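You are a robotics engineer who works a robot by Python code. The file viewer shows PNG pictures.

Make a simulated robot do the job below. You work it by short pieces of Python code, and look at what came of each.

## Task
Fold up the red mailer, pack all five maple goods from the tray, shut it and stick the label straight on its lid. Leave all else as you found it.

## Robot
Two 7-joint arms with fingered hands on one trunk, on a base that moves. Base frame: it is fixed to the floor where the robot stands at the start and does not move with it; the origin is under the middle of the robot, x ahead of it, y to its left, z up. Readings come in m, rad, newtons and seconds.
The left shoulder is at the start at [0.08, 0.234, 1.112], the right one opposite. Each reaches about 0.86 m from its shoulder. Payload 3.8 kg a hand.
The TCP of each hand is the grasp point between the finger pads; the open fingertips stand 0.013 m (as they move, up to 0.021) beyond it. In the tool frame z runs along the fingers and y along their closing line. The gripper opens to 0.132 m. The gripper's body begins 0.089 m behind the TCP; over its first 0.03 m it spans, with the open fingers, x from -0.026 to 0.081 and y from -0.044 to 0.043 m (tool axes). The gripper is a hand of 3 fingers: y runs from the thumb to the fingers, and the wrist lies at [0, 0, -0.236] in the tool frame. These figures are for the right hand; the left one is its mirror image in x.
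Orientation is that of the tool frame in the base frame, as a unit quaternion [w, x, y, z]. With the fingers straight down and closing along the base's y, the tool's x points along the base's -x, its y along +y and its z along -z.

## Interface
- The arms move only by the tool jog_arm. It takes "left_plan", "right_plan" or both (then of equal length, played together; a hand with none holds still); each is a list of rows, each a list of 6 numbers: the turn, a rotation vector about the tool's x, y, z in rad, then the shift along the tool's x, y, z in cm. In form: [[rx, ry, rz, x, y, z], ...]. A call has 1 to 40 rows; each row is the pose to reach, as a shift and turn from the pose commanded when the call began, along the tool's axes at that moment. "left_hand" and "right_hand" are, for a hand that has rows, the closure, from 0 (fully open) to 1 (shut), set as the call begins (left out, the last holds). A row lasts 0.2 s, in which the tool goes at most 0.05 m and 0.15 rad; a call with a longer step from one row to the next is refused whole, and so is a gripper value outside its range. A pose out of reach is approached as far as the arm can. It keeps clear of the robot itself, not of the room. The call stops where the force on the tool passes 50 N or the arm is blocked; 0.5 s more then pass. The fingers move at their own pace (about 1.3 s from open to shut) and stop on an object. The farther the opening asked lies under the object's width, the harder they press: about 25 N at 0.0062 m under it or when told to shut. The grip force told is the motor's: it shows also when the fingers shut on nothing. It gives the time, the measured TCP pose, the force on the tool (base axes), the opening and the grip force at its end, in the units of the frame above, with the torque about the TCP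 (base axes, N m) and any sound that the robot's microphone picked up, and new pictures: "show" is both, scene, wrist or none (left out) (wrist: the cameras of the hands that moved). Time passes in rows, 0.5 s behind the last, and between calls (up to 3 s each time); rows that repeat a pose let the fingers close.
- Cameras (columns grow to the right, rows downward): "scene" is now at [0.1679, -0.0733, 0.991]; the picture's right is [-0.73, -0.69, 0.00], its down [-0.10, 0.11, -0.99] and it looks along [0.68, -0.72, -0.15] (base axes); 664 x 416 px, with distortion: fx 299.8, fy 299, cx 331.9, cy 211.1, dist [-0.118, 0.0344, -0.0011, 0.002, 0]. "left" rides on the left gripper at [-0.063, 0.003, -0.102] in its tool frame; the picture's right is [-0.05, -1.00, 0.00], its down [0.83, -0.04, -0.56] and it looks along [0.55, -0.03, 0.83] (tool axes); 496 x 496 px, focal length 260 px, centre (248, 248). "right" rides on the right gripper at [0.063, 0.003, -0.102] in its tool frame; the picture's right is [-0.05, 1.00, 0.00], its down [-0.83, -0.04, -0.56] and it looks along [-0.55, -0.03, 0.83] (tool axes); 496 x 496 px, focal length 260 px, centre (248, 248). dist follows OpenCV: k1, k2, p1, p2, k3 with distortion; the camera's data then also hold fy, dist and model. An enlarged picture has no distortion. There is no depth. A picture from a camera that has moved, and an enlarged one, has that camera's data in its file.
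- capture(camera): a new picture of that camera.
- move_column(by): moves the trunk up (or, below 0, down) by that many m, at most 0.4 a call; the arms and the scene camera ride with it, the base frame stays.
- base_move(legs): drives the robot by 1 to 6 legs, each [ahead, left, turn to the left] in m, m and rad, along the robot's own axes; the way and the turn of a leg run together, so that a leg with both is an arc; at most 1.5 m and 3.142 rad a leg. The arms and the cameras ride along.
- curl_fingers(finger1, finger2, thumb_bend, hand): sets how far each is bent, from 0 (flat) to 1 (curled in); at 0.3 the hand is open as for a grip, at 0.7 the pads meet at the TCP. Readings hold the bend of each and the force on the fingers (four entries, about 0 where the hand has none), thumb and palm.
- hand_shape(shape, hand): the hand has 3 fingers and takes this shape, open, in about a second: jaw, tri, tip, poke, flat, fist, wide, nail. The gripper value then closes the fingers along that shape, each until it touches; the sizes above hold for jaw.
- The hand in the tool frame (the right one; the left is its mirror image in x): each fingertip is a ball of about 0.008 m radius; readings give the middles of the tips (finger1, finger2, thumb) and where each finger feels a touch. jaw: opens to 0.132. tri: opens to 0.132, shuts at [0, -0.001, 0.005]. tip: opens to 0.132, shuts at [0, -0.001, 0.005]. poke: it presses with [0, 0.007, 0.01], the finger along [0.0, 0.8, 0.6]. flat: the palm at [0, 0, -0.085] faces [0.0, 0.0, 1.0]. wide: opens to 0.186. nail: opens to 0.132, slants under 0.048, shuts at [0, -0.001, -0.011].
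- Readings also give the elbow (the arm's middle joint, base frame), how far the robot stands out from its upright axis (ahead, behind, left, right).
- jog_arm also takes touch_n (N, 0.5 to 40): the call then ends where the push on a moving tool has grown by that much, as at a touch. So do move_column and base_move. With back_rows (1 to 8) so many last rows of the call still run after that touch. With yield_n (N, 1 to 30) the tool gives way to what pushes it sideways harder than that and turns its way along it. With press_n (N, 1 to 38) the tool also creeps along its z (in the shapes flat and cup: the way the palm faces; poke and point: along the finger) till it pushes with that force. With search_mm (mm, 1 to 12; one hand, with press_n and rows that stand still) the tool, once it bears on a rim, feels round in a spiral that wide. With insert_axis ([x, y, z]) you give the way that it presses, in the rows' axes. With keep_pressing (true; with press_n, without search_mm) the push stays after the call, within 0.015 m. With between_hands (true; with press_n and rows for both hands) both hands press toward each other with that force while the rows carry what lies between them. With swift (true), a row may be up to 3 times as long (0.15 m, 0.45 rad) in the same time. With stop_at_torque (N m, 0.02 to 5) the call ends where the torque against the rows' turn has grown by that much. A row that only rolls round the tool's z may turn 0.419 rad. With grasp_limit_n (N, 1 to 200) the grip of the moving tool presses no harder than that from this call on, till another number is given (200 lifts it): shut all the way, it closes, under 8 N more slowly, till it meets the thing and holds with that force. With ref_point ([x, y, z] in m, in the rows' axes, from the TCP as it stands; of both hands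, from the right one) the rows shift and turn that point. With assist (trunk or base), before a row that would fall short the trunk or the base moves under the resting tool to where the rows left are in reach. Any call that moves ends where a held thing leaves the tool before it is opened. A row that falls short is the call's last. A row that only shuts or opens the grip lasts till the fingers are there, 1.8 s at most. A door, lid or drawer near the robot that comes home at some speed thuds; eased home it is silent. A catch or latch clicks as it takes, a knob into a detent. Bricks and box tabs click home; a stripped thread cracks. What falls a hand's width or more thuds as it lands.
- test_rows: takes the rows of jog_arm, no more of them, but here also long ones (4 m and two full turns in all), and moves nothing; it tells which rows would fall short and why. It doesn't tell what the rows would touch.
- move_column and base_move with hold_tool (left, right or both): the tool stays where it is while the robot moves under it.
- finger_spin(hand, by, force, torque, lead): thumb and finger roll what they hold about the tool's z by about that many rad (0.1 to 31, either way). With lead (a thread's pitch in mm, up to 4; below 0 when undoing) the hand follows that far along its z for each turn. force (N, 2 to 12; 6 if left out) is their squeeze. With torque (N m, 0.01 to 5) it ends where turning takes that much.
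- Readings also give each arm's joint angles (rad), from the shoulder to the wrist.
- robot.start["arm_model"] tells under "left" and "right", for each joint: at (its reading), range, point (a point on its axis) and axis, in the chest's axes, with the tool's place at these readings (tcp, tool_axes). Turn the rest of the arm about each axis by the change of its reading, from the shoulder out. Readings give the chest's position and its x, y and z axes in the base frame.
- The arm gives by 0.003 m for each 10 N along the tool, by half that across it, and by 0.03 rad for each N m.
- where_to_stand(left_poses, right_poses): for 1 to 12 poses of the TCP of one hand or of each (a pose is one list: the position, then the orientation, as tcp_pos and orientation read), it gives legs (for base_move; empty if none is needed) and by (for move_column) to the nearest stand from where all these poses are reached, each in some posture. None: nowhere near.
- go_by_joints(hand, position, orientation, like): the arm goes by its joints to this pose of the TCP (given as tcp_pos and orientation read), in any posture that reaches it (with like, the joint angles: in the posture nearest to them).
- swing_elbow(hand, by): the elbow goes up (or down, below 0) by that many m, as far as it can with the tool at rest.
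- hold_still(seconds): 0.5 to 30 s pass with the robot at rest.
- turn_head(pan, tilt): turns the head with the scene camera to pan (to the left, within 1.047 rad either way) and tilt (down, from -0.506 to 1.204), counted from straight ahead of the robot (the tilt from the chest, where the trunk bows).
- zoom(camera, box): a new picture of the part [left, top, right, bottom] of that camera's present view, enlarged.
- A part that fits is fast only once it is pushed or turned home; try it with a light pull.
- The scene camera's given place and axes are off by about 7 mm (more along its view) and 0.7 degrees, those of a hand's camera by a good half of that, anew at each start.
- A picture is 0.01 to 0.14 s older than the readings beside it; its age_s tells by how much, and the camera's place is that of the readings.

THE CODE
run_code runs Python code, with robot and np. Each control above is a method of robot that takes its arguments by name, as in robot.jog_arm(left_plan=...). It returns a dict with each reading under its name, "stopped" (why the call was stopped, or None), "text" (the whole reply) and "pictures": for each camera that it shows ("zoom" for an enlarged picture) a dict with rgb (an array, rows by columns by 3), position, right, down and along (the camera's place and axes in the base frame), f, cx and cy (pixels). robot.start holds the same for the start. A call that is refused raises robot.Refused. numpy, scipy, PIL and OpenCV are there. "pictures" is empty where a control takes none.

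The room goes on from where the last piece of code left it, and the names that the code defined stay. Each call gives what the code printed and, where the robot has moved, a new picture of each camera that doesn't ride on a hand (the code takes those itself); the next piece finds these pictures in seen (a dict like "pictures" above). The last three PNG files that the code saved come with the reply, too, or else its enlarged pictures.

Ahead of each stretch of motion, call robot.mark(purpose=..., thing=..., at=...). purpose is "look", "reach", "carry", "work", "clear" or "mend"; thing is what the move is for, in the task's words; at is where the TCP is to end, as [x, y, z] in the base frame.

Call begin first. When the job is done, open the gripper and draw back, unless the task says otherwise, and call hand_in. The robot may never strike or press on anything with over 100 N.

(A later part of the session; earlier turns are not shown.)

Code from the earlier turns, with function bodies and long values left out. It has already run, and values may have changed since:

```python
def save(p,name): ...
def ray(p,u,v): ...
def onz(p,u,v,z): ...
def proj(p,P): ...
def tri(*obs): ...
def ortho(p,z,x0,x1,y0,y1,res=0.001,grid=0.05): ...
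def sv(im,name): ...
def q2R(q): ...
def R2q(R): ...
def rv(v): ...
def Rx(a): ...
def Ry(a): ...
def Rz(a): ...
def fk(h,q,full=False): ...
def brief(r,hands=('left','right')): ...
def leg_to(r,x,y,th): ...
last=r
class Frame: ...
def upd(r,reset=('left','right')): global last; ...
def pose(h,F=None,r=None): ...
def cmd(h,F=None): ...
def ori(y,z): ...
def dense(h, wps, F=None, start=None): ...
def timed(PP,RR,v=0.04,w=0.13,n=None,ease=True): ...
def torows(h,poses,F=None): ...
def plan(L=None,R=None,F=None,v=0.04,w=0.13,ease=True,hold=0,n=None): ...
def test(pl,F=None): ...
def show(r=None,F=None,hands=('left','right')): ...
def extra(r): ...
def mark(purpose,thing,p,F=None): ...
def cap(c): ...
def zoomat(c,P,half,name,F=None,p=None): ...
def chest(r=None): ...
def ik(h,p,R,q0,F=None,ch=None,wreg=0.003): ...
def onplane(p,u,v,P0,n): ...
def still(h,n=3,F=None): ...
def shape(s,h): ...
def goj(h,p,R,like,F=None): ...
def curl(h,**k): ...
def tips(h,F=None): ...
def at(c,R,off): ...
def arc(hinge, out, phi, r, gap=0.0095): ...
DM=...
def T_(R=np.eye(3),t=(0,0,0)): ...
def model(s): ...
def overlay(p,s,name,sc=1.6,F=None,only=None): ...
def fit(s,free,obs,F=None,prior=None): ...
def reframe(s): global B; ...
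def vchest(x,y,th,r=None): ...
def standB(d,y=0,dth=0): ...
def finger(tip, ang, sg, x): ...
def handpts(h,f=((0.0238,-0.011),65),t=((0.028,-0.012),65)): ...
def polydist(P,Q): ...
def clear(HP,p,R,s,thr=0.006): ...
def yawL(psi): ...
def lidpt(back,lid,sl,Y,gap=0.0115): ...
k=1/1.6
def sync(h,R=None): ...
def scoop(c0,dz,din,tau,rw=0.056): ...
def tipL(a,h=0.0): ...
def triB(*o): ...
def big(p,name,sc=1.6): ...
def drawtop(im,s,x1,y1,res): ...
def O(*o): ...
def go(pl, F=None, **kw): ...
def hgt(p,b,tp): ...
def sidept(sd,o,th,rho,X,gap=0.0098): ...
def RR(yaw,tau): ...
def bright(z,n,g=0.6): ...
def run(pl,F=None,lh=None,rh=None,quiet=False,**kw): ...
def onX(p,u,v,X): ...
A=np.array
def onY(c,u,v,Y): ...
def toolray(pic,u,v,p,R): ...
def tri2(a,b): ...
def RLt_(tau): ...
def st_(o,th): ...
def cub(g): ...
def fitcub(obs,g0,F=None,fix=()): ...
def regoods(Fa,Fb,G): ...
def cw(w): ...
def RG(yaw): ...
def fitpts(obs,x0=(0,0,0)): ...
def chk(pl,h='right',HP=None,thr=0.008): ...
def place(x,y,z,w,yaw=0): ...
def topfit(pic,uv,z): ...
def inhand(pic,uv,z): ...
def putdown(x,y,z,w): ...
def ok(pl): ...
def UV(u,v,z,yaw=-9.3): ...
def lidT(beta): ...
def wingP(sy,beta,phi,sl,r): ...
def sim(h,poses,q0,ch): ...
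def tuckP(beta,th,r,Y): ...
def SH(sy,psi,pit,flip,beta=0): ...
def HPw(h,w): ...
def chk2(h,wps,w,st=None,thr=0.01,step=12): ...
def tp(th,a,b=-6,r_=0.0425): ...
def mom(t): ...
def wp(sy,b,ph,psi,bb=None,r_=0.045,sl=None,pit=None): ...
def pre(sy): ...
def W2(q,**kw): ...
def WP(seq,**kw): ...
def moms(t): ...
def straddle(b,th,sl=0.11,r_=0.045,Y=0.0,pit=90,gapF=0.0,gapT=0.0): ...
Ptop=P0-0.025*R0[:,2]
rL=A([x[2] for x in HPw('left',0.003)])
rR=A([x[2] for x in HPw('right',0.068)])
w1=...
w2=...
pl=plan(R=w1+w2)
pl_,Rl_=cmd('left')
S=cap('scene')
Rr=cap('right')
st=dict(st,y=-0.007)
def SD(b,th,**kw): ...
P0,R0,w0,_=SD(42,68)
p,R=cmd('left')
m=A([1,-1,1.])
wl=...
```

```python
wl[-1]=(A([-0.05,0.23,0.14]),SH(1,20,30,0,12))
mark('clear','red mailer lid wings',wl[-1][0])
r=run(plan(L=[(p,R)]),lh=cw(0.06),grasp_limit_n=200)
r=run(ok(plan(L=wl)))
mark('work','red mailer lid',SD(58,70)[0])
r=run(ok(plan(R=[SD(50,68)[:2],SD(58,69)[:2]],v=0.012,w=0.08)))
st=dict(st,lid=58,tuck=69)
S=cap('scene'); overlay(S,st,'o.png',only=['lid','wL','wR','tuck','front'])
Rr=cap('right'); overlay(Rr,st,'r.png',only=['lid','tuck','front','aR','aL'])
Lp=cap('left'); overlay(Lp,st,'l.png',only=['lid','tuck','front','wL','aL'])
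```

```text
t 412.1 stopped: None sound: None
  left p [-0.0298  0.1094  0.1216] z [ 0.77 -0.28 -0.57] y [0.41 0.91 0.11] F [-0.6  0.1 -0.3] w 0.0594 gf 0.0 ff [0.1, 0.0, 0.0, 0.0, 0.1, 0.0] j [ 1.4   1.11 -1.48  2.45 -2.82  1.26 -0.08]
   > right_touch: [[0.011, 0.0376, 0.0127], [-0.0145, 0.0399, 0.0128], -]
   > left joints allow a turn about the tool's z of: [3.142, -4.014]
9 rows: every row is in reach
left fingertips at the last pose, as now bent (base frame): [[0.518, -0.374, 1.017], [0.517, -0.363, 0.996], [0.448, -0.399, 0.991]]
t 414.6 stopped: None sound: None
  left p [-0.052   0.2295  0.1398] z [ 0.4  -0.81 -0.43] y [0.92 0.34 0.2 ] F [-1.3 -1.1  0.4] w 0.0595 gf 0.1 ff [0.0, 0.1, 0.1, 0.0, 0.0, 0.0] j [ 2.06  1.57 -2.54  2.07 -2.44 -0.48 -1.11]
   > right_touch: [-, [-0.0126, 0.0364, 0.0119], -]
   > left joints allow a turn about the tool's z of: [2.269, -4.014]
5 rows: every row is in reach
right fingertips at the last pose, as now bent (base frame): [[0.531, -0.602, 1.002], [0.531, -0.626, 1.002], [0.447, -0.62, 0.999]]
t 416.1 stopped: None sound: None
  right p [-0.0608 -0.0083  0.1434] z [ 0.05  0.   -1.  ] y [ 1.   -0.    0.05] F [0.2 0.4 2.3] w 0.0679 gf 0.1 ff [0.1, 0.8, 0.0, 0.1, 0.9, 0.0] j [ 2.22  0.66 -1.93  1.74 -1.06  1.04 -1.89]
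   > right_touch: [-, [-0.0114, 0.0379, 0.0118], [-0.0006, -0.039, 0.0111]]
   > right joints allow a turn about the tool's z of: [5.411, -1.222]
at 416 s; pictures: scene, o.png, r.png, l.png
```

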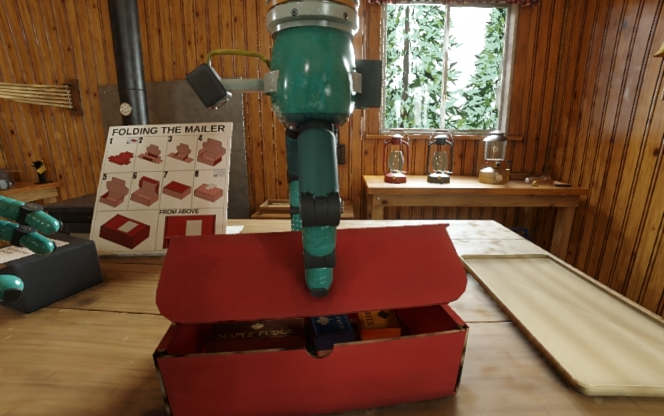

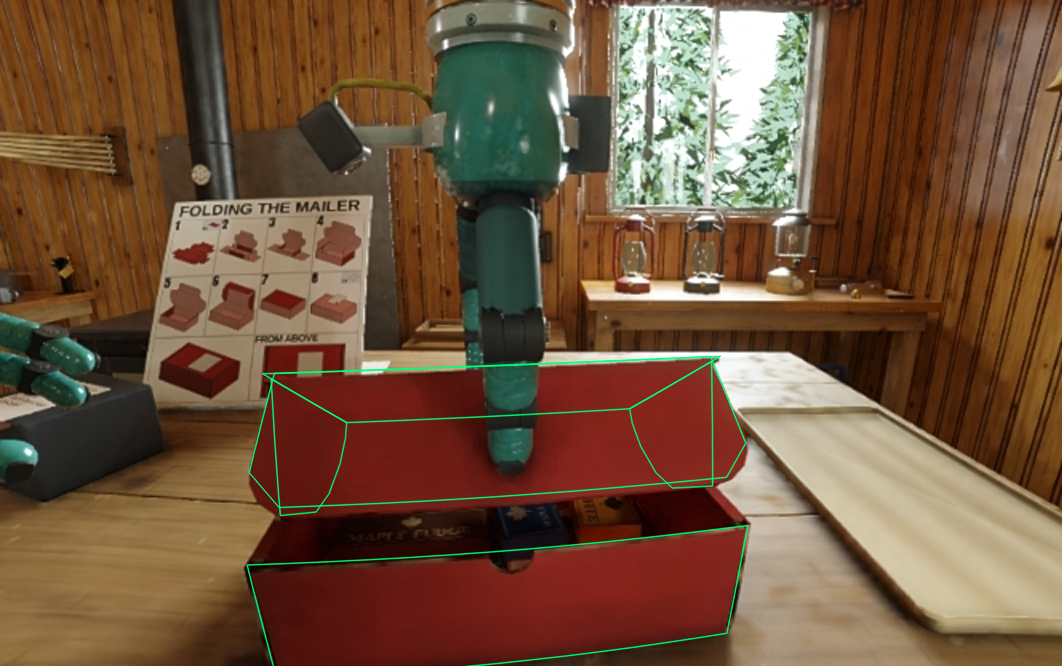

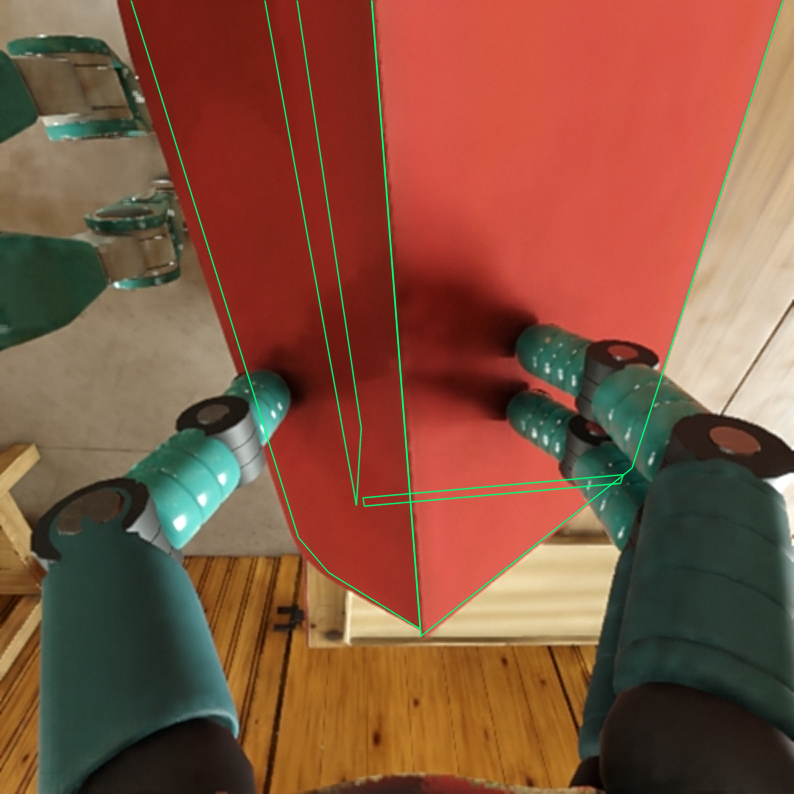

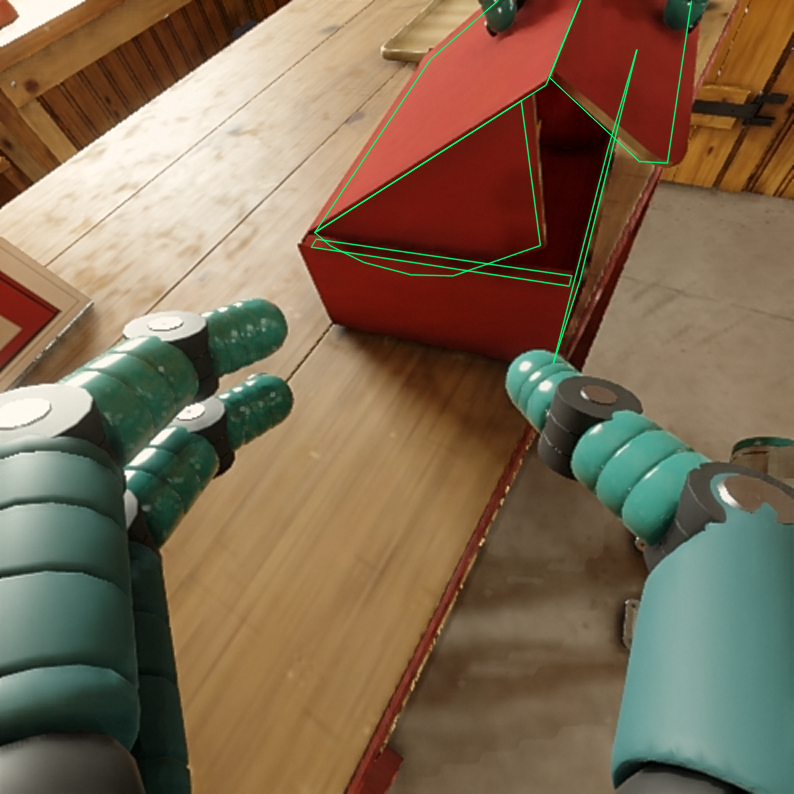

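```python
DM['TK']=0.068
mark('work','red mailer tuck flap',SD(61,110)[0])
for b,th in ((59,90),(60.5,110)):
    P,R,w,a=SD(b,th); print(P.round(4),round(w,4),round(a,1))
    r=run(ok(plan(R=[(P,R)],v=0.012,w=0.1,ease=False)),rh=cw(w))
st=dict(st,lid=61,tuck=108)
S=cap('scene'); overlay(S,st,'o.png',only=['lid','wL','wR','tuck','front'])
Lp=cap('left'); overlay(Lp,st,'l.png',only=['lid','tuck','front','wL','aL'])
z1=zoomat('left',A([-0.075,0.1,0.09]),70,'z1.png')
```

```text
[-0.0578 -0.007   0.1358] 0.0609 14.5
3 rows: every row is in reach
right fingertips at the last pose, as now bent (base frame): [[0.533, -0.601, 1.002], [0.535, -0.625, 1.002], [0.452, -0.619, 0.981]]
t 417.2 stopped: None sound: None
  right p [-0.0572 -0.0068  0.1349] z [ 0.25  0.   -0.97] y [ 0.97 -0.01  0.25] F [-1.  -1.7  3.5] w 0.0553 gf 3.6 ff [1.5, 1.9, 0.0, 0.0, 3.1, 0.0] j [ 2.32  0.64 -2.04  1.91 -1.31  0.86 -1.62]
   > right_touch: [[0.0109, 0.0319, 0.0095], [-0.0122, 0.0323, 0.0102], [0.0003, -0.032, 0.0099]]
   > right joints allow a turn about the tool's z of: [5.236, -1.396]
[-0.0533 -0.007   0.1278] 0.0514 26.2
3 rows: every row is in reach
right fingertips at the last pose, as now bent (base frame): [[0.53, -0.602, 0.999], [0.532, -0.626, 0.999], [0.465, -0.618, 0.968]]
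t 418.3 stopped: None sound: None
  right p [-0.0536 -0.0063  0.1259] z [ 0.44  0.   -0.9 ] y [ 0.9  -0.01  0.44] F [-2.   0.4  2.7] w 0.0485 gf 2.3 ff [1.2, 1.8, 0.1, 0.0, 3.3, 0.0] j [ 2.4   0.56 -2.15  2.04 -1.66  0.75 -1.22]
   > right_touch: [[0.0116, 0.0256, 0.009], [-0.0112, 0.0264, 0.0092], [0.0, -0.0276, 0.0087]]
   > right joints allow a turn about the tool's z of: [4.363, -1.745]
at 418 s; pictures: scene, o.png, l.png, z1.png
```

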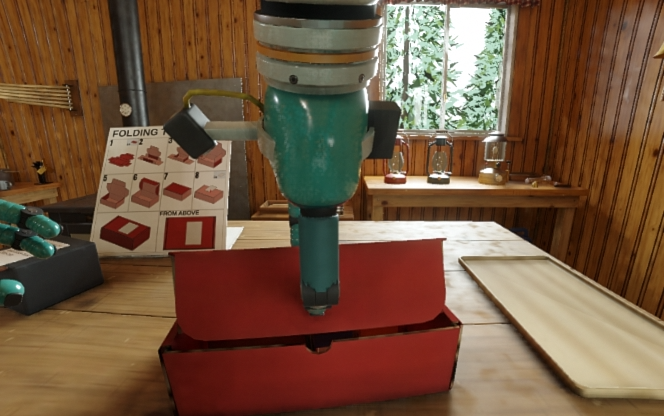

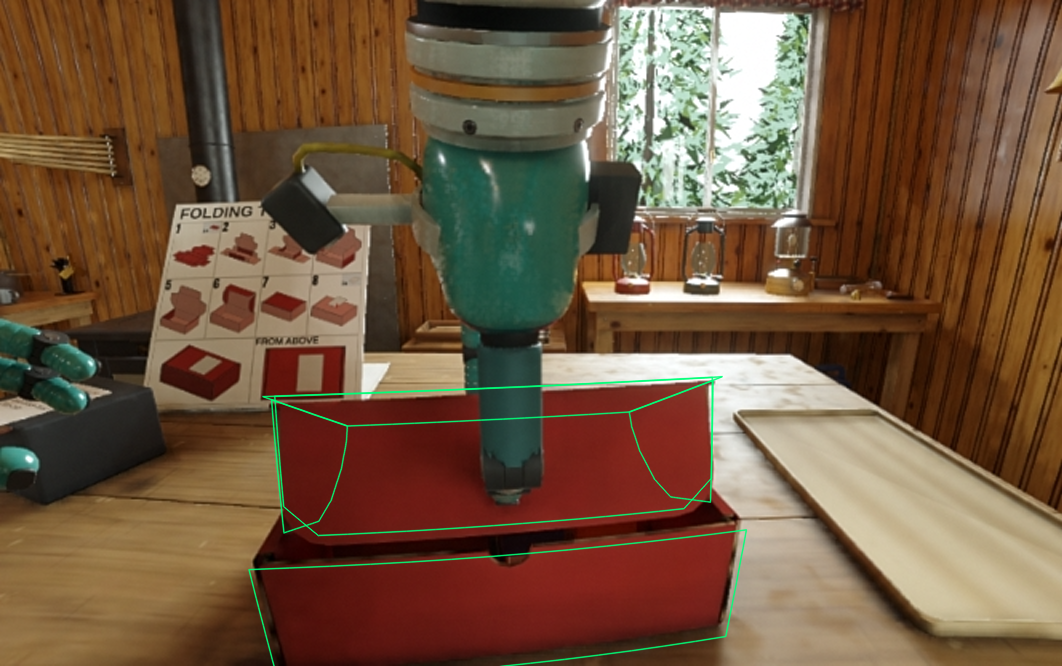

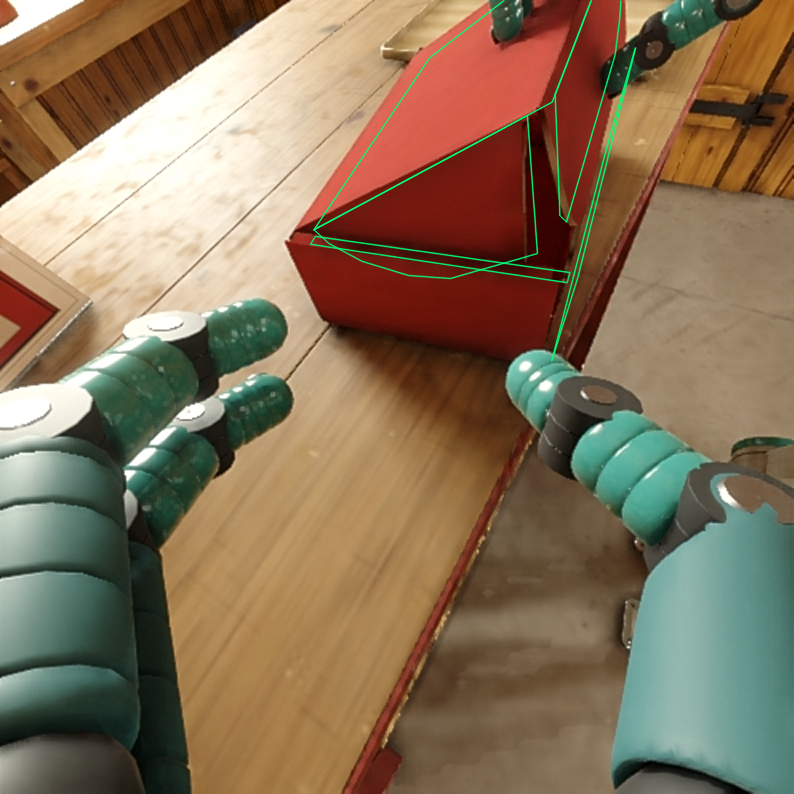

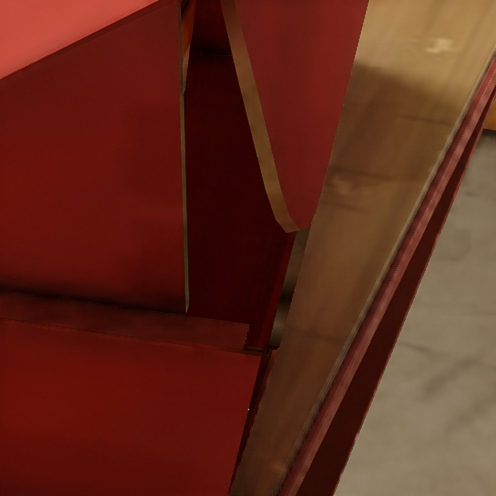

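```python
obs=[(S,'front',3,259*k,566*k),(S,'front',2,735*k,520*k),(S,'lid',2,716*k,381*k),(S,'lid',3,269*k,402*k),(S,'tuck',(3,4),400*k,538*k),(S,'tuck',(3,4),620*k,520*k),(Lp,'lid',3,541*k,103*k),(Lp,'lid',0,303*k,231*k),(Lp,'tuck',(3,4),575*k,220*k),(Lp,'front',3,562*k,279*k),(z1,'tuck',(3,4),325,170),(z1,'front',(2,3),293,290)]
t=fit(st,['x','y','yaw','lid','tuck'],obs)
M=model(t); print(M['tuck'].round(4),M['front'].round(4)); T_w=tips('right')[0]; print(T_w)
overlay(z1,t,'z1.png',only=['lid','tuck','front','wL','aL'])
```

```text
{'x': -0.0025, 'y': -0.0065, 'yaw': 1.4, 'lid': 62.5, 'tuck': 97.6} res mm [3.2 1.5 1.7 1.3 0.5 0.1 2.4 1.4 1.8 3.  2.  1.2]
[[-0.0615  0.0981  0.1479]
 [-0.0561 -0.1138  0.1479]
 [-0.0746 -0.1143  0.0982]
 [-0.0802 -0.0994  0.0842]
 [-0.0848  0.0825  0.0842]
 [-0.0799  0.0976  0.0982]] [[-0.0845  0.1121  0.003 ]
 [-0.0785 -0.129   0.003 ]
 [-0.0797 -0.129   0.0765]
 [-0.0858  0.1121  0.0765]]
[[-0.0215  0.0046  0.137 ]
 [-0.0223 -0.0194  0.136 ]
 [-0.0805 -0.007   0.109 ]]
at 418 s; pictures: scene, z1.png
```

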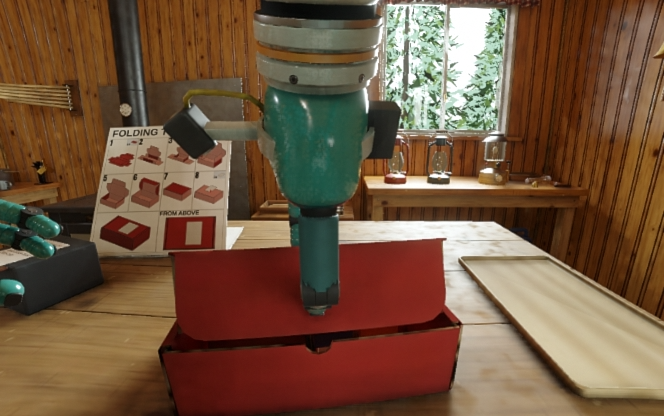

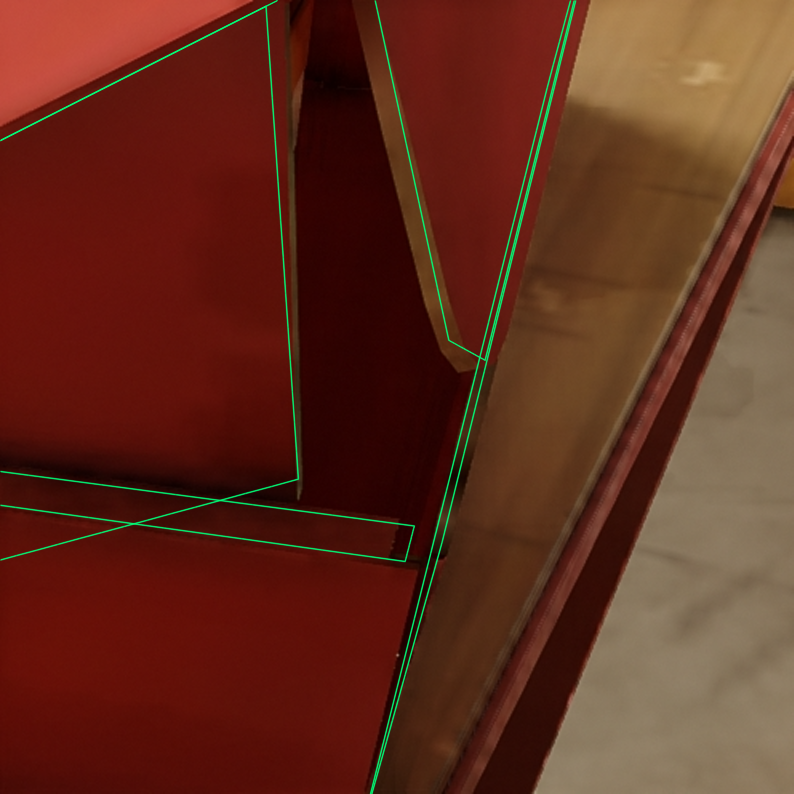

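```python
p,R=cmd('right')
r=run(ok(plan(R=[(p+[0.0008,0,-0.0004],Ry(-4)@R)],ease=False,hold=1)),rh=cw(0.046))
print(tips('right')[0])
z1=zoomat('left',A([-0.075,0.1,0.09]),70,'z1.png'); overlay(z1,t,'z1.png',only=['lid','tuck','front','wL','aL'])
S=cap('scene'); overlay(S,t,'o.png',only=['lid','tuck','front'])
```

```text
2 rows: every row is in reach
right fingertips at the last pose, as now bent (base frame): [[0.527, -0.602, 0.999], [0.528, -0.626, 0.999], [0.471, -0.618, 0.967]]
t 419.0 stopped: None sound: None
  right p [-0.0506 -0.0074  0.1266] z [ 0.5   0.   -0.87] y [ 0.87 -0.01  0.5 ] F [-0.7  0.7  1.2] w 0.0461 gf 5.2 ff [1.4, 2.0, 0.1, 0.0, 3.7, 0.1] j [ 2.41  0.54 -2.16  2.08 -1.8   0.77 -1.07]
   > right_touch: [[0.0114, 0.0253, 0.0099], [-0.0112, 0.0256, 0.0084], [-0.0001, -0.0274, 0.0088]]
   > right joints allow a turn about the tool's z of: [4.712, -2.094]
[[-0.0235  0.0048  0.137 ]
 [-0.0233 -0.0193  0.138 ]
 [-0.0775 -0.0072  0.107 ]]
at 419 s; pictures: scene, z1.png, o.png
```

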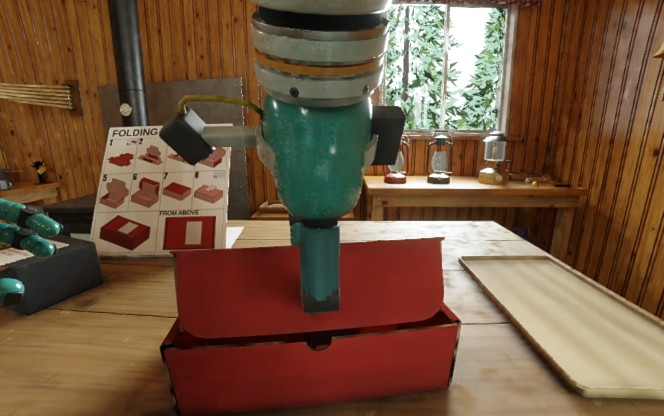

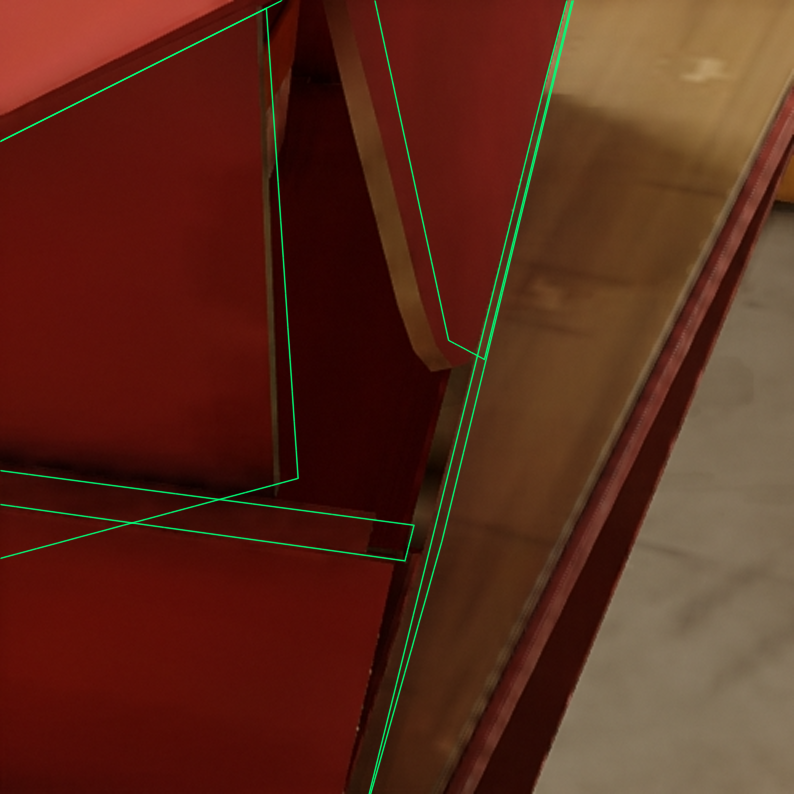

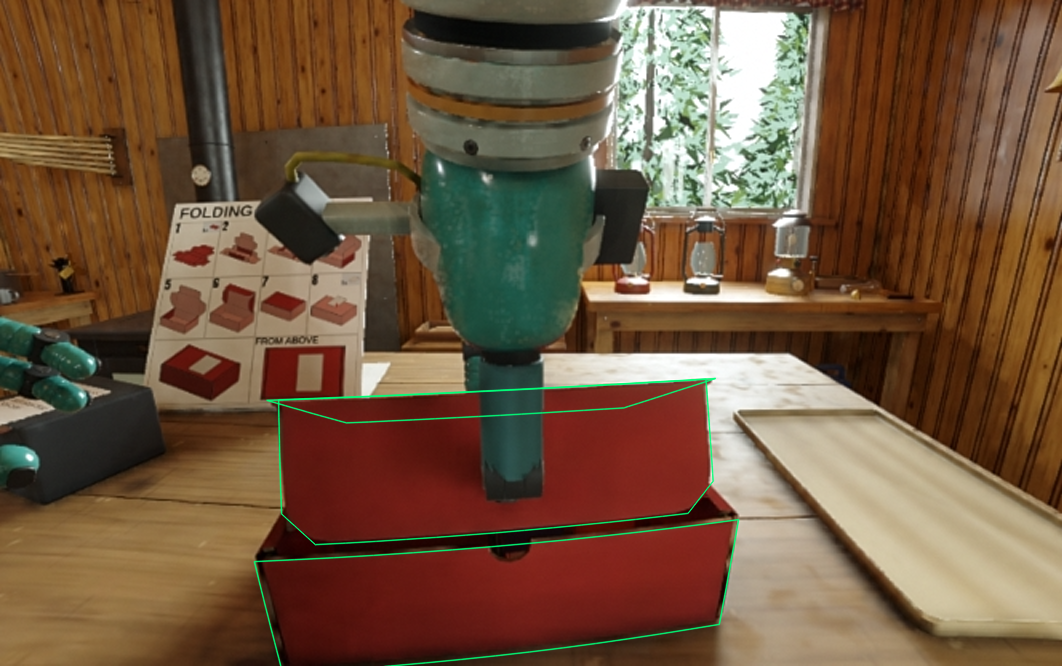

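```python
Lp=cap('left')
obs=[(S,'front',3,262*k,563*k),(S,'front',2,732*k,518*k),(S,'lid',2,712*k,380*k),(S,'lid',3,273*k,402*k),(S,'tuck',(3,4),400*k,535*k),(S,'tuck',(3,4),620*k,518*k),(z1,'tuck',(3,4),310,165),(z1,'front',(2,3),275,290),(z1,'front',3,256,349)]
t=fit(t,['x','y','yaw','lid','tuck'],obs)
M=model(t); print(M['tuck'].round(4),M['front'].round(4),M['lid'].round(4))
Rb=SH(1,8,58,0,-8); HPc=HPw('left',0.0)
n=np.cross(M['lid'][1]-M['lid'][0],M['lid'][3]-M['lid'][0]); n/=np.linalg.norm(n); n*=np.sign(n[2])
sd=(M['lid'][3]-M['lid'][0])/0.154
cpt=M['lid'][0]*0.8+M['lid'][1]*0.2+0.018*sd+0.0105*n
tipsT=A([[-0.012,0.008,0.005],[0.012,0.008,0.005],[0,-0.009,0.004]]); hh=(tipsT@Rb.T)@n; i=hh.argmin(); print(hh,i)
Pb=cpt-Rb@tipsT[i]; print(Pb,clear(HPc,Pb,Rb,t,0.015))
pR,RR_=pose('right'); QR=A([pR+RR_@q for _,q,_ in HPw('right',0.046)]); QL=A([Pb+Rb@q for _,q,_ in HPc])
D=np.linalg.norm(QL[:,None]-QR[None],axis=2)-rL[:,None]-rR[None]; i,j=np.unravel_index(D.argmin(),D.shape); print(D.min(),HPc[i][0],HPw('right',0.046)[j][0])
wl=[(A([0.03,0.16,0.14]),SH(1,12,48,0,0)),(Pb+[0,0.01,0.02],Rb),(Pb+[0,0,0.008],Rb)]
chk2('left',wl,0.0,t); test(plan(L=wl))
```

```text
{'x': 0.0006, 'y': -0.0066, 'yaw': 1.5, 'lid': 63.0, 'tuck': 96.9} res mm [4.  2.2 1.  2.  1.4 0.6 0.6 0.3 3.2]
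[[-0.0591  0.0979  0.1467]
 [-0.0535 -0.114   0.1467]
 [-0.0722 -0.1145  0.0971]
 [-0.0778 -0.0997  0.083 ]
 [-0.0827  0.0823  0.083 ]
 [-0.0778  0.0974  0.0971]] [[-0.0816  0.1119  0.003 ]
 [-0.0752 -0.1292  0.003 ]
 [-0.0765 -0.1292  0.0765]
 [-0.0829  0.1119  0.0765]] [[ 0.0772  0.107   0.0755]
 [ 0.0832 -0.1159  0.0755]
 [-0.0533 -0.1195  0.1467]
 [-0.0593  0.1034  0.1467]]
[ 0.0051 -0.0076 -0.0061] 1
[0.062  0.0536 0.1046] f2tip-back:13 f2tip-lid:2 th1-lid:9 thtip-lid:4
0.05573457931630938 th0 f11
8 rows: every row is in reach
left fingertips at the last pose, as now bent (base frame): [[0.646, -0.552, 0.97], [0.64, -0.532, 0.958], [0.569, -0.558, 0.975]]
at 419 s; pictures: scene
```

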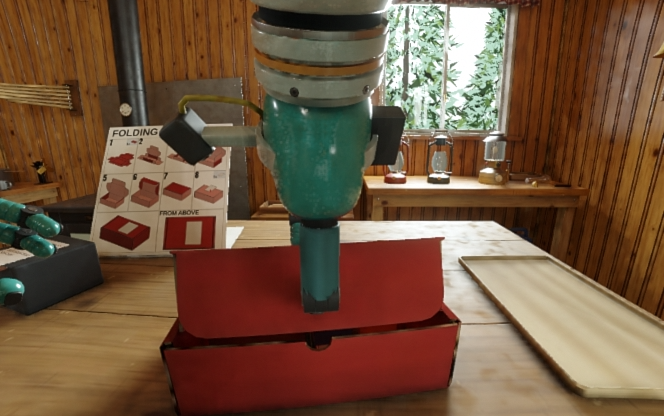

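```python
Rb=SH(1,8,58,0,-11); Pb=cpt-0.002*sd-Rb@tipsT[1]
wl=[(A([0.03,0.16,0.14]),SH(1,12,48,0,0)),(Pb+[0,0.01,0.02],Rb),(Pb+[0,0,0.007],Rb)]
mark('reach','red mailer',Pb)
r=run(ok(plan(L=wl)),lh=1.0)
r=run(plan(L=[(Pb+[0,0,-0.008],Rb)],v=0.003,ease=False),touch_n=6)
show(hands=('right',))
z1=cap('scene'); overlay(z1,t,'o.png',only=['lid','tuck','front'])
Lp=cap('left'); overlay(Lp,t,'l.png',only=['lid','tuck','front','back'])
```

```text
8 rows: every row is in reach
left fingertips at the last pose, as now bent (base frame): [[0.649, -0.551, 0.966], [0.642, -0.531, 0.954], [0.571, -0.557, 0.975]]
t 421.1 stopped: None sound: None
  left p [0.0664 0.0532 0.1091] z [-0.09 -0.52 -0.85] y [ 0.97  0.14 -0.19] F [0.3 0.3 0.2] w 0.0064 gf 0.1 ff [0.1, 0.1, 0.1, 0.0, 0.0, 0.0] j [ 2.14  0.52 -2.57  1.18 -2.83 -0.94  0.13]
   > right_touch: [-, [-0.0127, 0.0251, 0.0089], [0.0004, -0.0279, 0.011]]
   > left joints allow a turn about the tool's z of: [3.142, -2.793]
t 422.5 stopped: stopped in row 4 (left hand): the force on the tool changed by as much as was asked; the commanded pose now lies on the row's line, as far along as the tool got sound: None
  left p [0.0652 0.0539 0.1069] z [-0.08 -0.52 -0.85] y [ 0.97  0.15 -0.18] F [-0.3 -0.5 -0.3] w 0.0 gf 25.0 ff [0.1, 0.0, 0.1, 0.0, 0.0, 0.0] j [ 2.14  0.53 -2.57  1.19 -2.83 -0.92  0.12]
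   > right_touch: [-, -, [-0.0006, -0.0296, 0.0107]]
   > left joints allow a turn about the tool's z of: [3.142, -2.793]
   > stopped in row 4 (left hand): the force on the tool changed by as much as was asked; the commanded pose now lies on the row's line, as far along as the tool got
sync left [-0.0011 -0.0002  0.001 ]
t 422.5 stopped: stopped in row 4 (left hand): the force on the tool changed by as much as was asked; the commanded pose now lies on the row's line, as far along as the tool got sound: None
  right p [-0.0519 -0.0072  0.1258] z [ 0.5   0.   -0.87] y [ 0.87 -0.01  0.5 ] F [-1.3 -0.8  0.8] w 0.0449 gf 0.0 ff [0.1, 0.0, 0.0, 0.0, 1.7, 0.1] j [ 2.42  0.54 -2.16  2.09 -1.8   0.78 -1.07]
at 422 s; pictures: scene, o.png, l.png
```

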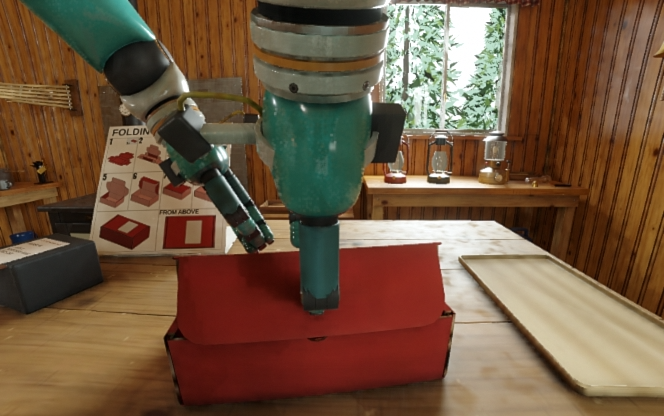

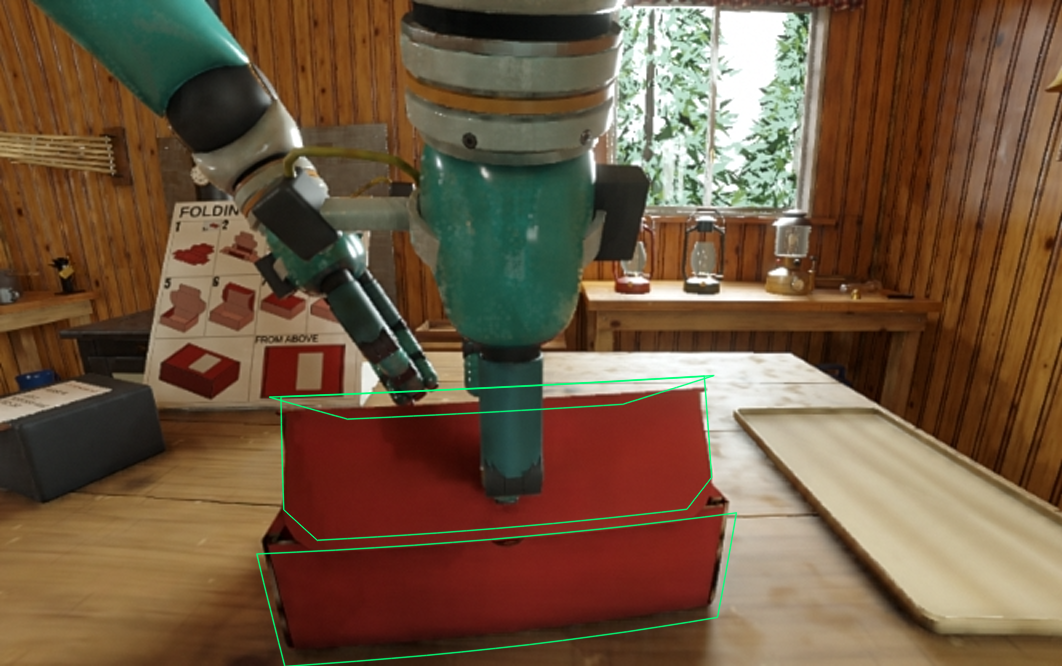

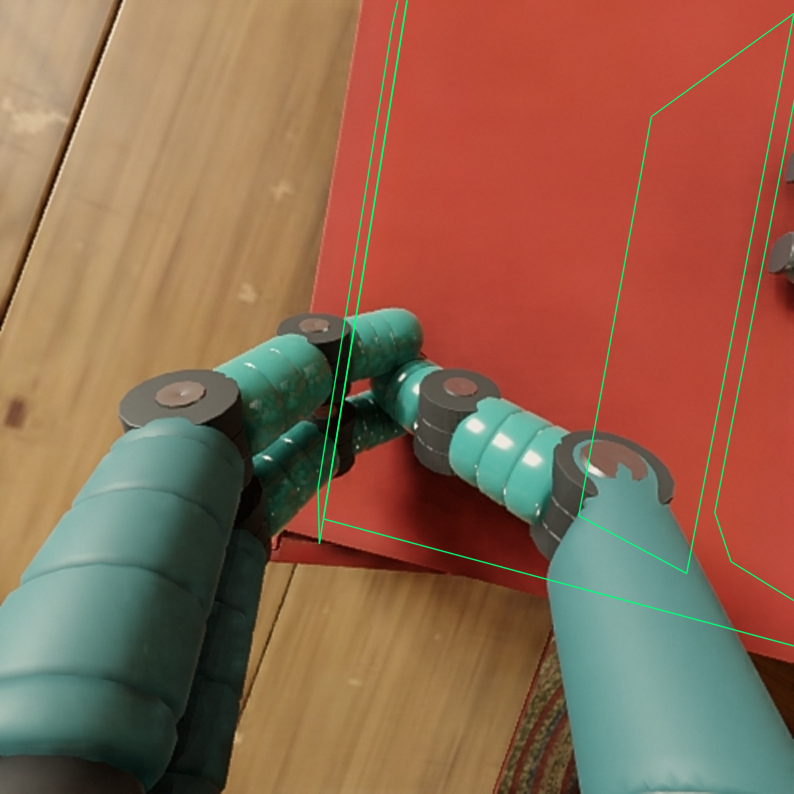

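```python
S=cap('scene'); z1=zoomat('scene',A([-0.07,0.09,0.085]),50,'z1.png'); z2=zoomat('scene',A([-0.07,-0.10,0.085]),50,'z2.png')
Rr=cap('right'); overlay(Rr,t,'r.png',only=['lid','tuck','front','aR'])
print(tips('right')[0],tips('left')[0])
```

```text
[[-0.0235  0.0048  0.137 ]
 [-0.0233 -0.0193  0.137 ]
 [-0.0774 -0.0062  0.106 ]] [[0.0686 0.042  0.111 ]
 [0.062  0.0615 0.098 ]
 [0.0633 0.0524 0.107 ]]
at 422 s; pictures: scene, z1.png, z2.png, r.png
```

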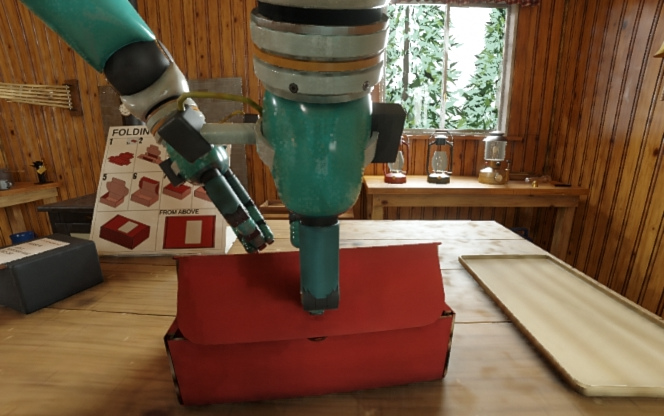

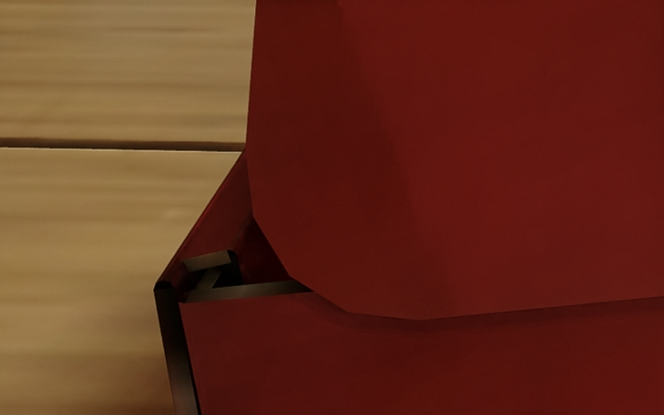

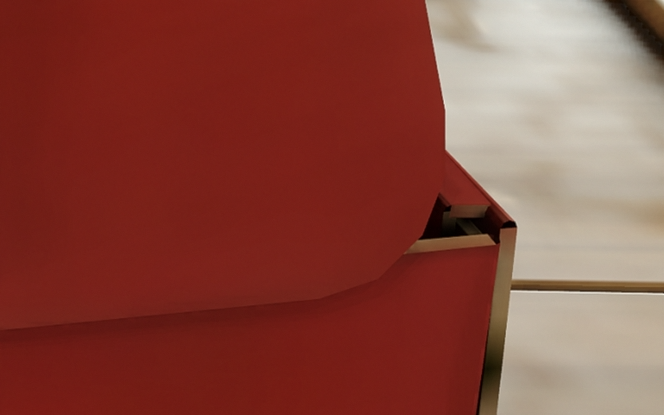

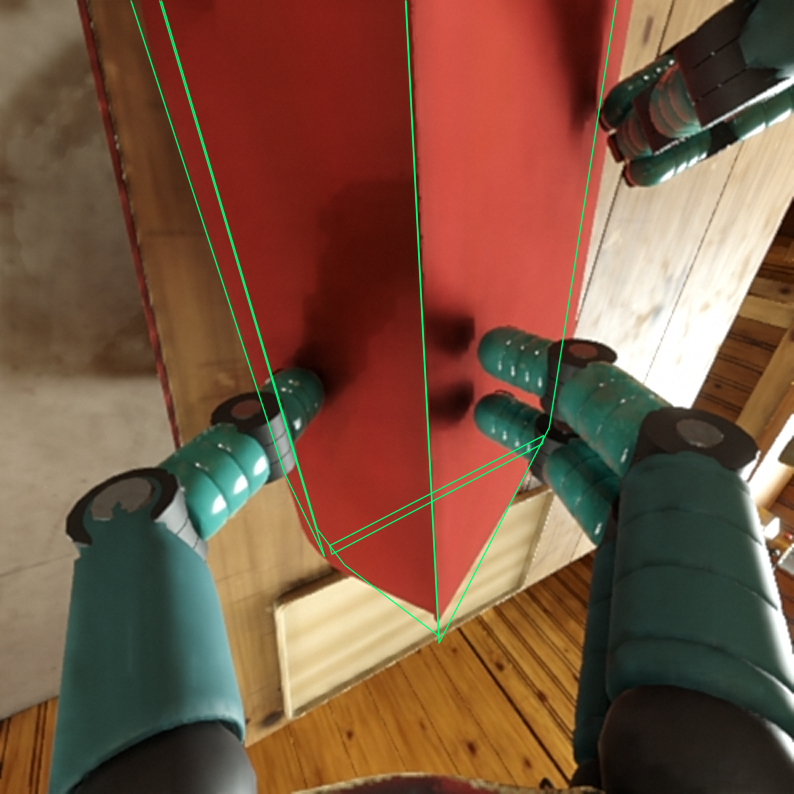

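```python
Lp=cap('left')
obs=[(z1,'front',3,183,298),(z2,'front',2,493,239),(S,'lid',2,705*k,390*k),(S,'lid',3,279*k,412*k),(z1,'tuck',(3,4),600,302),(z2,'tuck',(3,4),100,319),(Rr,'lid',2,437*k,616*k),(Rr,'lid',(2,3),415*k,100*k),(Rr,'tuck',(3,4),165*k,0),(Lp,'lid',0,285*k,533*k),(Lp,'lid',(0,1),335*k,170*k)]
t2=fit(dict(t,x=0.012,lid=66,tuck=82),['x','y','yaw','lid','tuck'],obs)
M=model(t2); print(M['tuck'].round(4),M['front'].round(4),M['lid'].round(4))
overlay(Rr,t2,'r.png',only=['lid','tuck','front','aR']);overlay(Lp,t2,'l.png',only=['lid','tuck','front','back','aL']);overlay(S,t2,'o.png',only=['lid','tuck','front'])
```

```text
{'x': 0.0125, 'y': -0.0055, 'yaw': 2.0, 'lid': 67.3, 'tuck': 88.8} res mm [3.2 3.4 1.  1.4 0.2 0.6 2.7 1.1 0.2 5.  2.7]
[[-0.0531  0.0983  0.1361]
 [-0.0458 -0.1136  0.1361]
 [-0.0677 -0.1144  0.0878]
 [-0.0744 -0.0996  0.0741]
 [-0.0806  0.0823  0.0741]
 [-0.075   0.0975  0.0878]] [[-0.0707  0.1123  0.003 ]
 [-0.0623 -0.1288  0.003 ]
 [-0.0636 -0.1288  0.0765]
 [-0.0719  0.1122  0.0765]] [[ 0.0882  0.1087  0.0755]
 [ 0.0959 -0.1142  0.0755]
 [-0.0456 -0.1191  0.1361]
 [-0.0533  0.1038  0.1361]]
at 422 s; pictures: r.png, l.png, o.png
```

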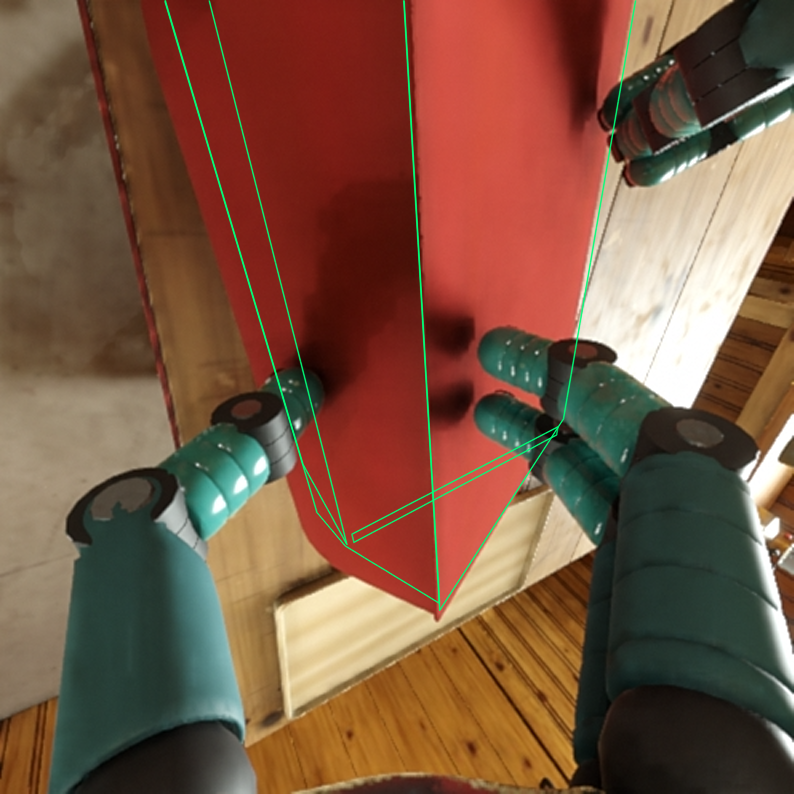

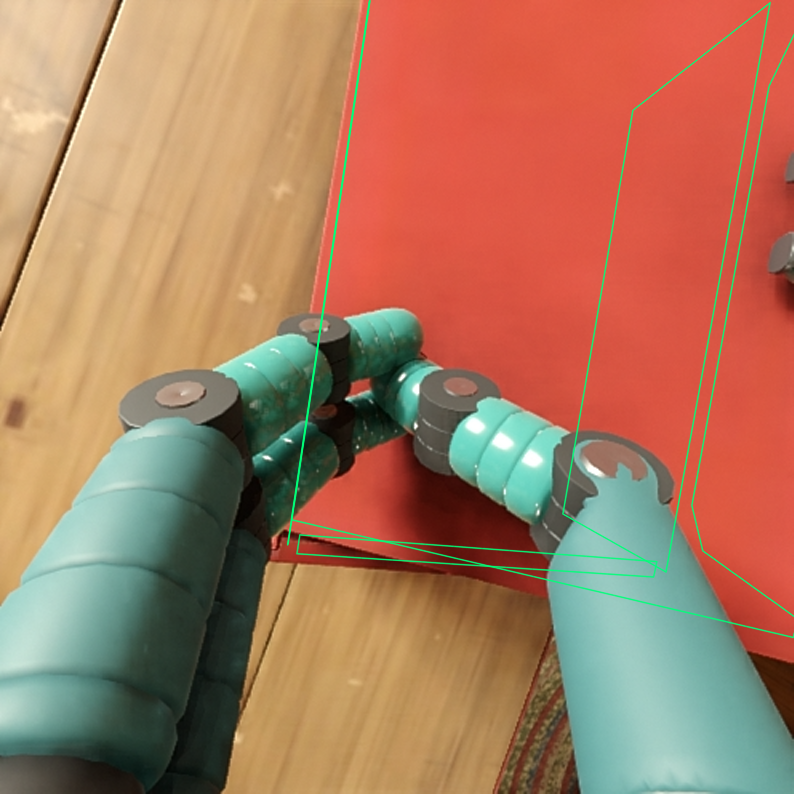

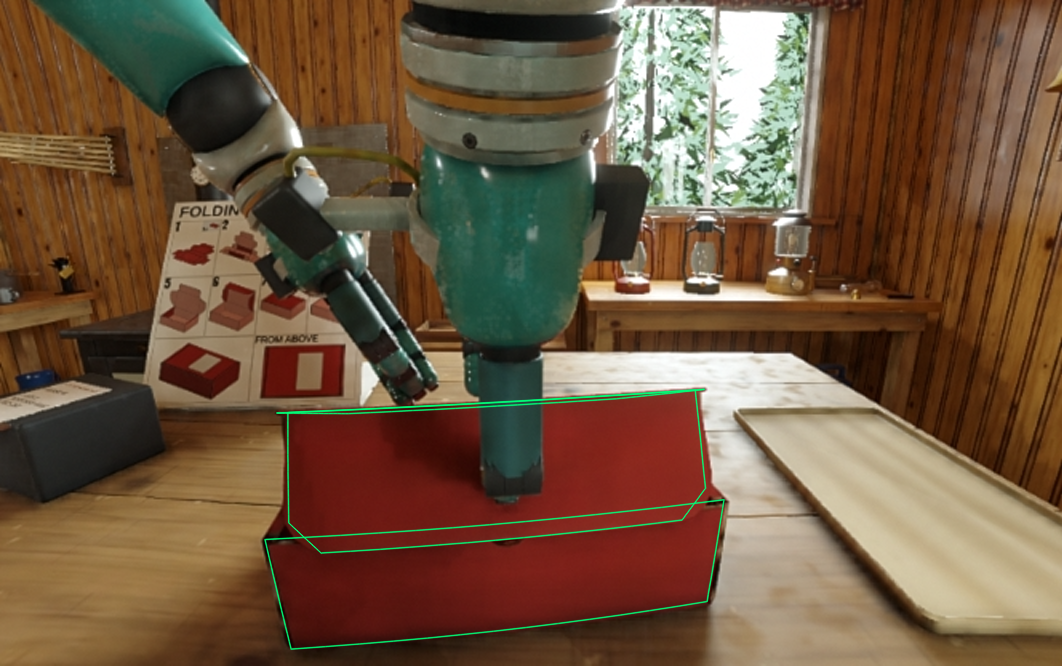

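```python
t=t2; FT=A(last['left_fingertips']); print(FT)
HPs=handpts('left',((0.001,FT[0,2]),60),((0.001,FT[2,2]),60))
Rb=SH(1,8,58,0,-5)
bk=M['lid'][0]*0.58+M['lid'][1]*0.42; cpt=A([bk[0]+0.0016+0.008,bk[1],0.074]); Pb=cpt-Rb@FT[1]
print(cpt,Pb,clear(HPs,Pb,Rb,t,0.015)); print((Pb+FT@Rb.T).round(4))
p,R=cmd('left')
wl=[(p+[0.012,-0.004,0.008],R),(Pb+[0.004,0.012,0.025],Rb),(Pb+[0.006,0,0.002],Rb),(Pb,Rb)]
PP,RRr=dense('left',wl)
for i in range(0,600,40): print(PP[i].round(3),clear(HPs,PP[i],RRr[i].as_matrix(),t,0.008))
test(plan(L=wl,v=0.02))
QL=A([Pb+Rb@q for _,q,_ in HPs]); print((np.linalg.norm(QL[:,None]-(QR+[0.016,0,0.005])[None],axis=2)-rL[:,None]-rR[None]).min())
```

```text
[[-0.0125  0.0021  0.0033]
 [ 0.0113  0.001   0.0041]
 [ 0.0003 -0.0009  0.0017]]
[0.101  0.0151 0.074 ] [0.1019 0.0076 0.0834] f1tip-back:9 f2tip-back:2 th1-back:9 thtip-back:2 f1tip-lid:9 f2tip-lid:2 th1-lid:3 thtip-lid:2
[[ 0.106  -0.0044  0.0869]
 [ 0.101   0.0151  0.074 ]
 [ 0.101   0.0068  0.0819]]
[0.065 0.054 0.107] f2tip-lid:2
[0.07  0.053 0.111] 
[0.075 0.051 0.114] 
[0.079 0.049 0.115] 
[0.084 0.045 0.115] 
[0.09  0.041 0.114] 
[0.095 0.036 0.113] 
[0.099 0.031 0.112] 
[0.103 0.026 0.111] 
[0.105 0.022 0.109] 
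[0.106 0.018 0.107] 
[0.107 0.014 0.102] 
[0.107 0.011 0.096] 
[0.108 0.008 0.089] 
[0.108 0.008 0.085] f2tip-back:7 thtip-back:6 f2tip-lid:7 th1-lid:7 thtip-lid:6
6 rows: every row is in reach
left fingertips at the last pose, as now bent (base frame): [[0.654, -0.602, 0.948], [0.647, -0.582, 0.935], [0.648, -0.591, 0.944]]
0.059179967838784105
at 422 s; pictures: scene
```

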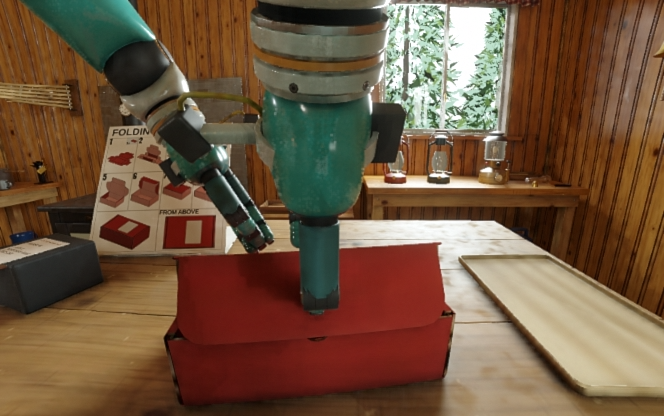

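```python
for psi,pi,bb in ((8,58,-12),(25,58,-12),(35,62,-16),(20,62,-14)):
    Rb=SH(1,psi,pi,0,bb); cpt=A([bk[0]+0.0016+0.008,bk[1]+0.01,0.076]); Pb=cpt-Rb@FT[1]
    print(psi,pi,bb,clear(HPs,Pb,Rb,dict(t,lid=62),0.015),(Pb+FT@Rb.T).round(4).tolist(),*sim('left',[(Pb,Rb)],last['left_joint angles'],None)[0])
```

```text
8 58 -12 f1tip-back:11 f2tip-back:2 th1-back:12 thtip-back:5 f1tip-lid:11 f2tip-lid:2 th1-lid:6 thtip-lid:5 [[0.1075, 0.0056, 0.0882], [0.101, 0.0251, 0.076], [0.1019, 0.0168, 0.0839]] [ 1.96  0.36 -2.55  0.77 -2.83 -1.11  0.21] 0.0 0.0 [-0.14  0.22  0.4 ]
25 58 -12 f2tip-back:2 th1-back:11 thtip-back:6 f2tip-lid:2 th1-lid:7 thtip-lid:6 [[0.1129, 0.0076, 0.0871], [0.101, 0.0251, 0.076], [0.1043, 0.0169, 0.0833]] [ 2.08  0.4  -2.57  1.04 -2.85 -0.81  0.47] 0.0 0.0 [-0.15  0.22  0.44]
35 62 -16 f21-back:15 f2tip-back:2 th1-back:10 thtip-back:7 f21-lid:15 f2tip-lid:2 th1-lid:8 thtip-lid:7 [[0.1165, 0.0088, 0.0839], [0.101, 0.0251, 0.076], [0.1063, 0.0169, 0.0821]] [ 2.07  0.38 -2.57  1.02 -2.86 -0.84  0.67] 0.0033 0.096 [-0.15  0.22  0.44]
20 62 -14 f1tip-back:13 f2tip-back:2 th1-back:11 thtip-back:5 f1tip-lid:13 f2tip-lid:2 th1-lid:7 thtip-lid:5 [[0.1118, 0.006, 0.0856], [0.101, 0.0251, 0.076], [0.1039, 0.0163, 0.0828]] [ 2.01  0.36 -2.57  0.87 -2.86 -1.    0.44] 0.0015 0.044 [-0.14  0.21  0.42]
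at 422 s; pictures: none, as the robot has not moved
```

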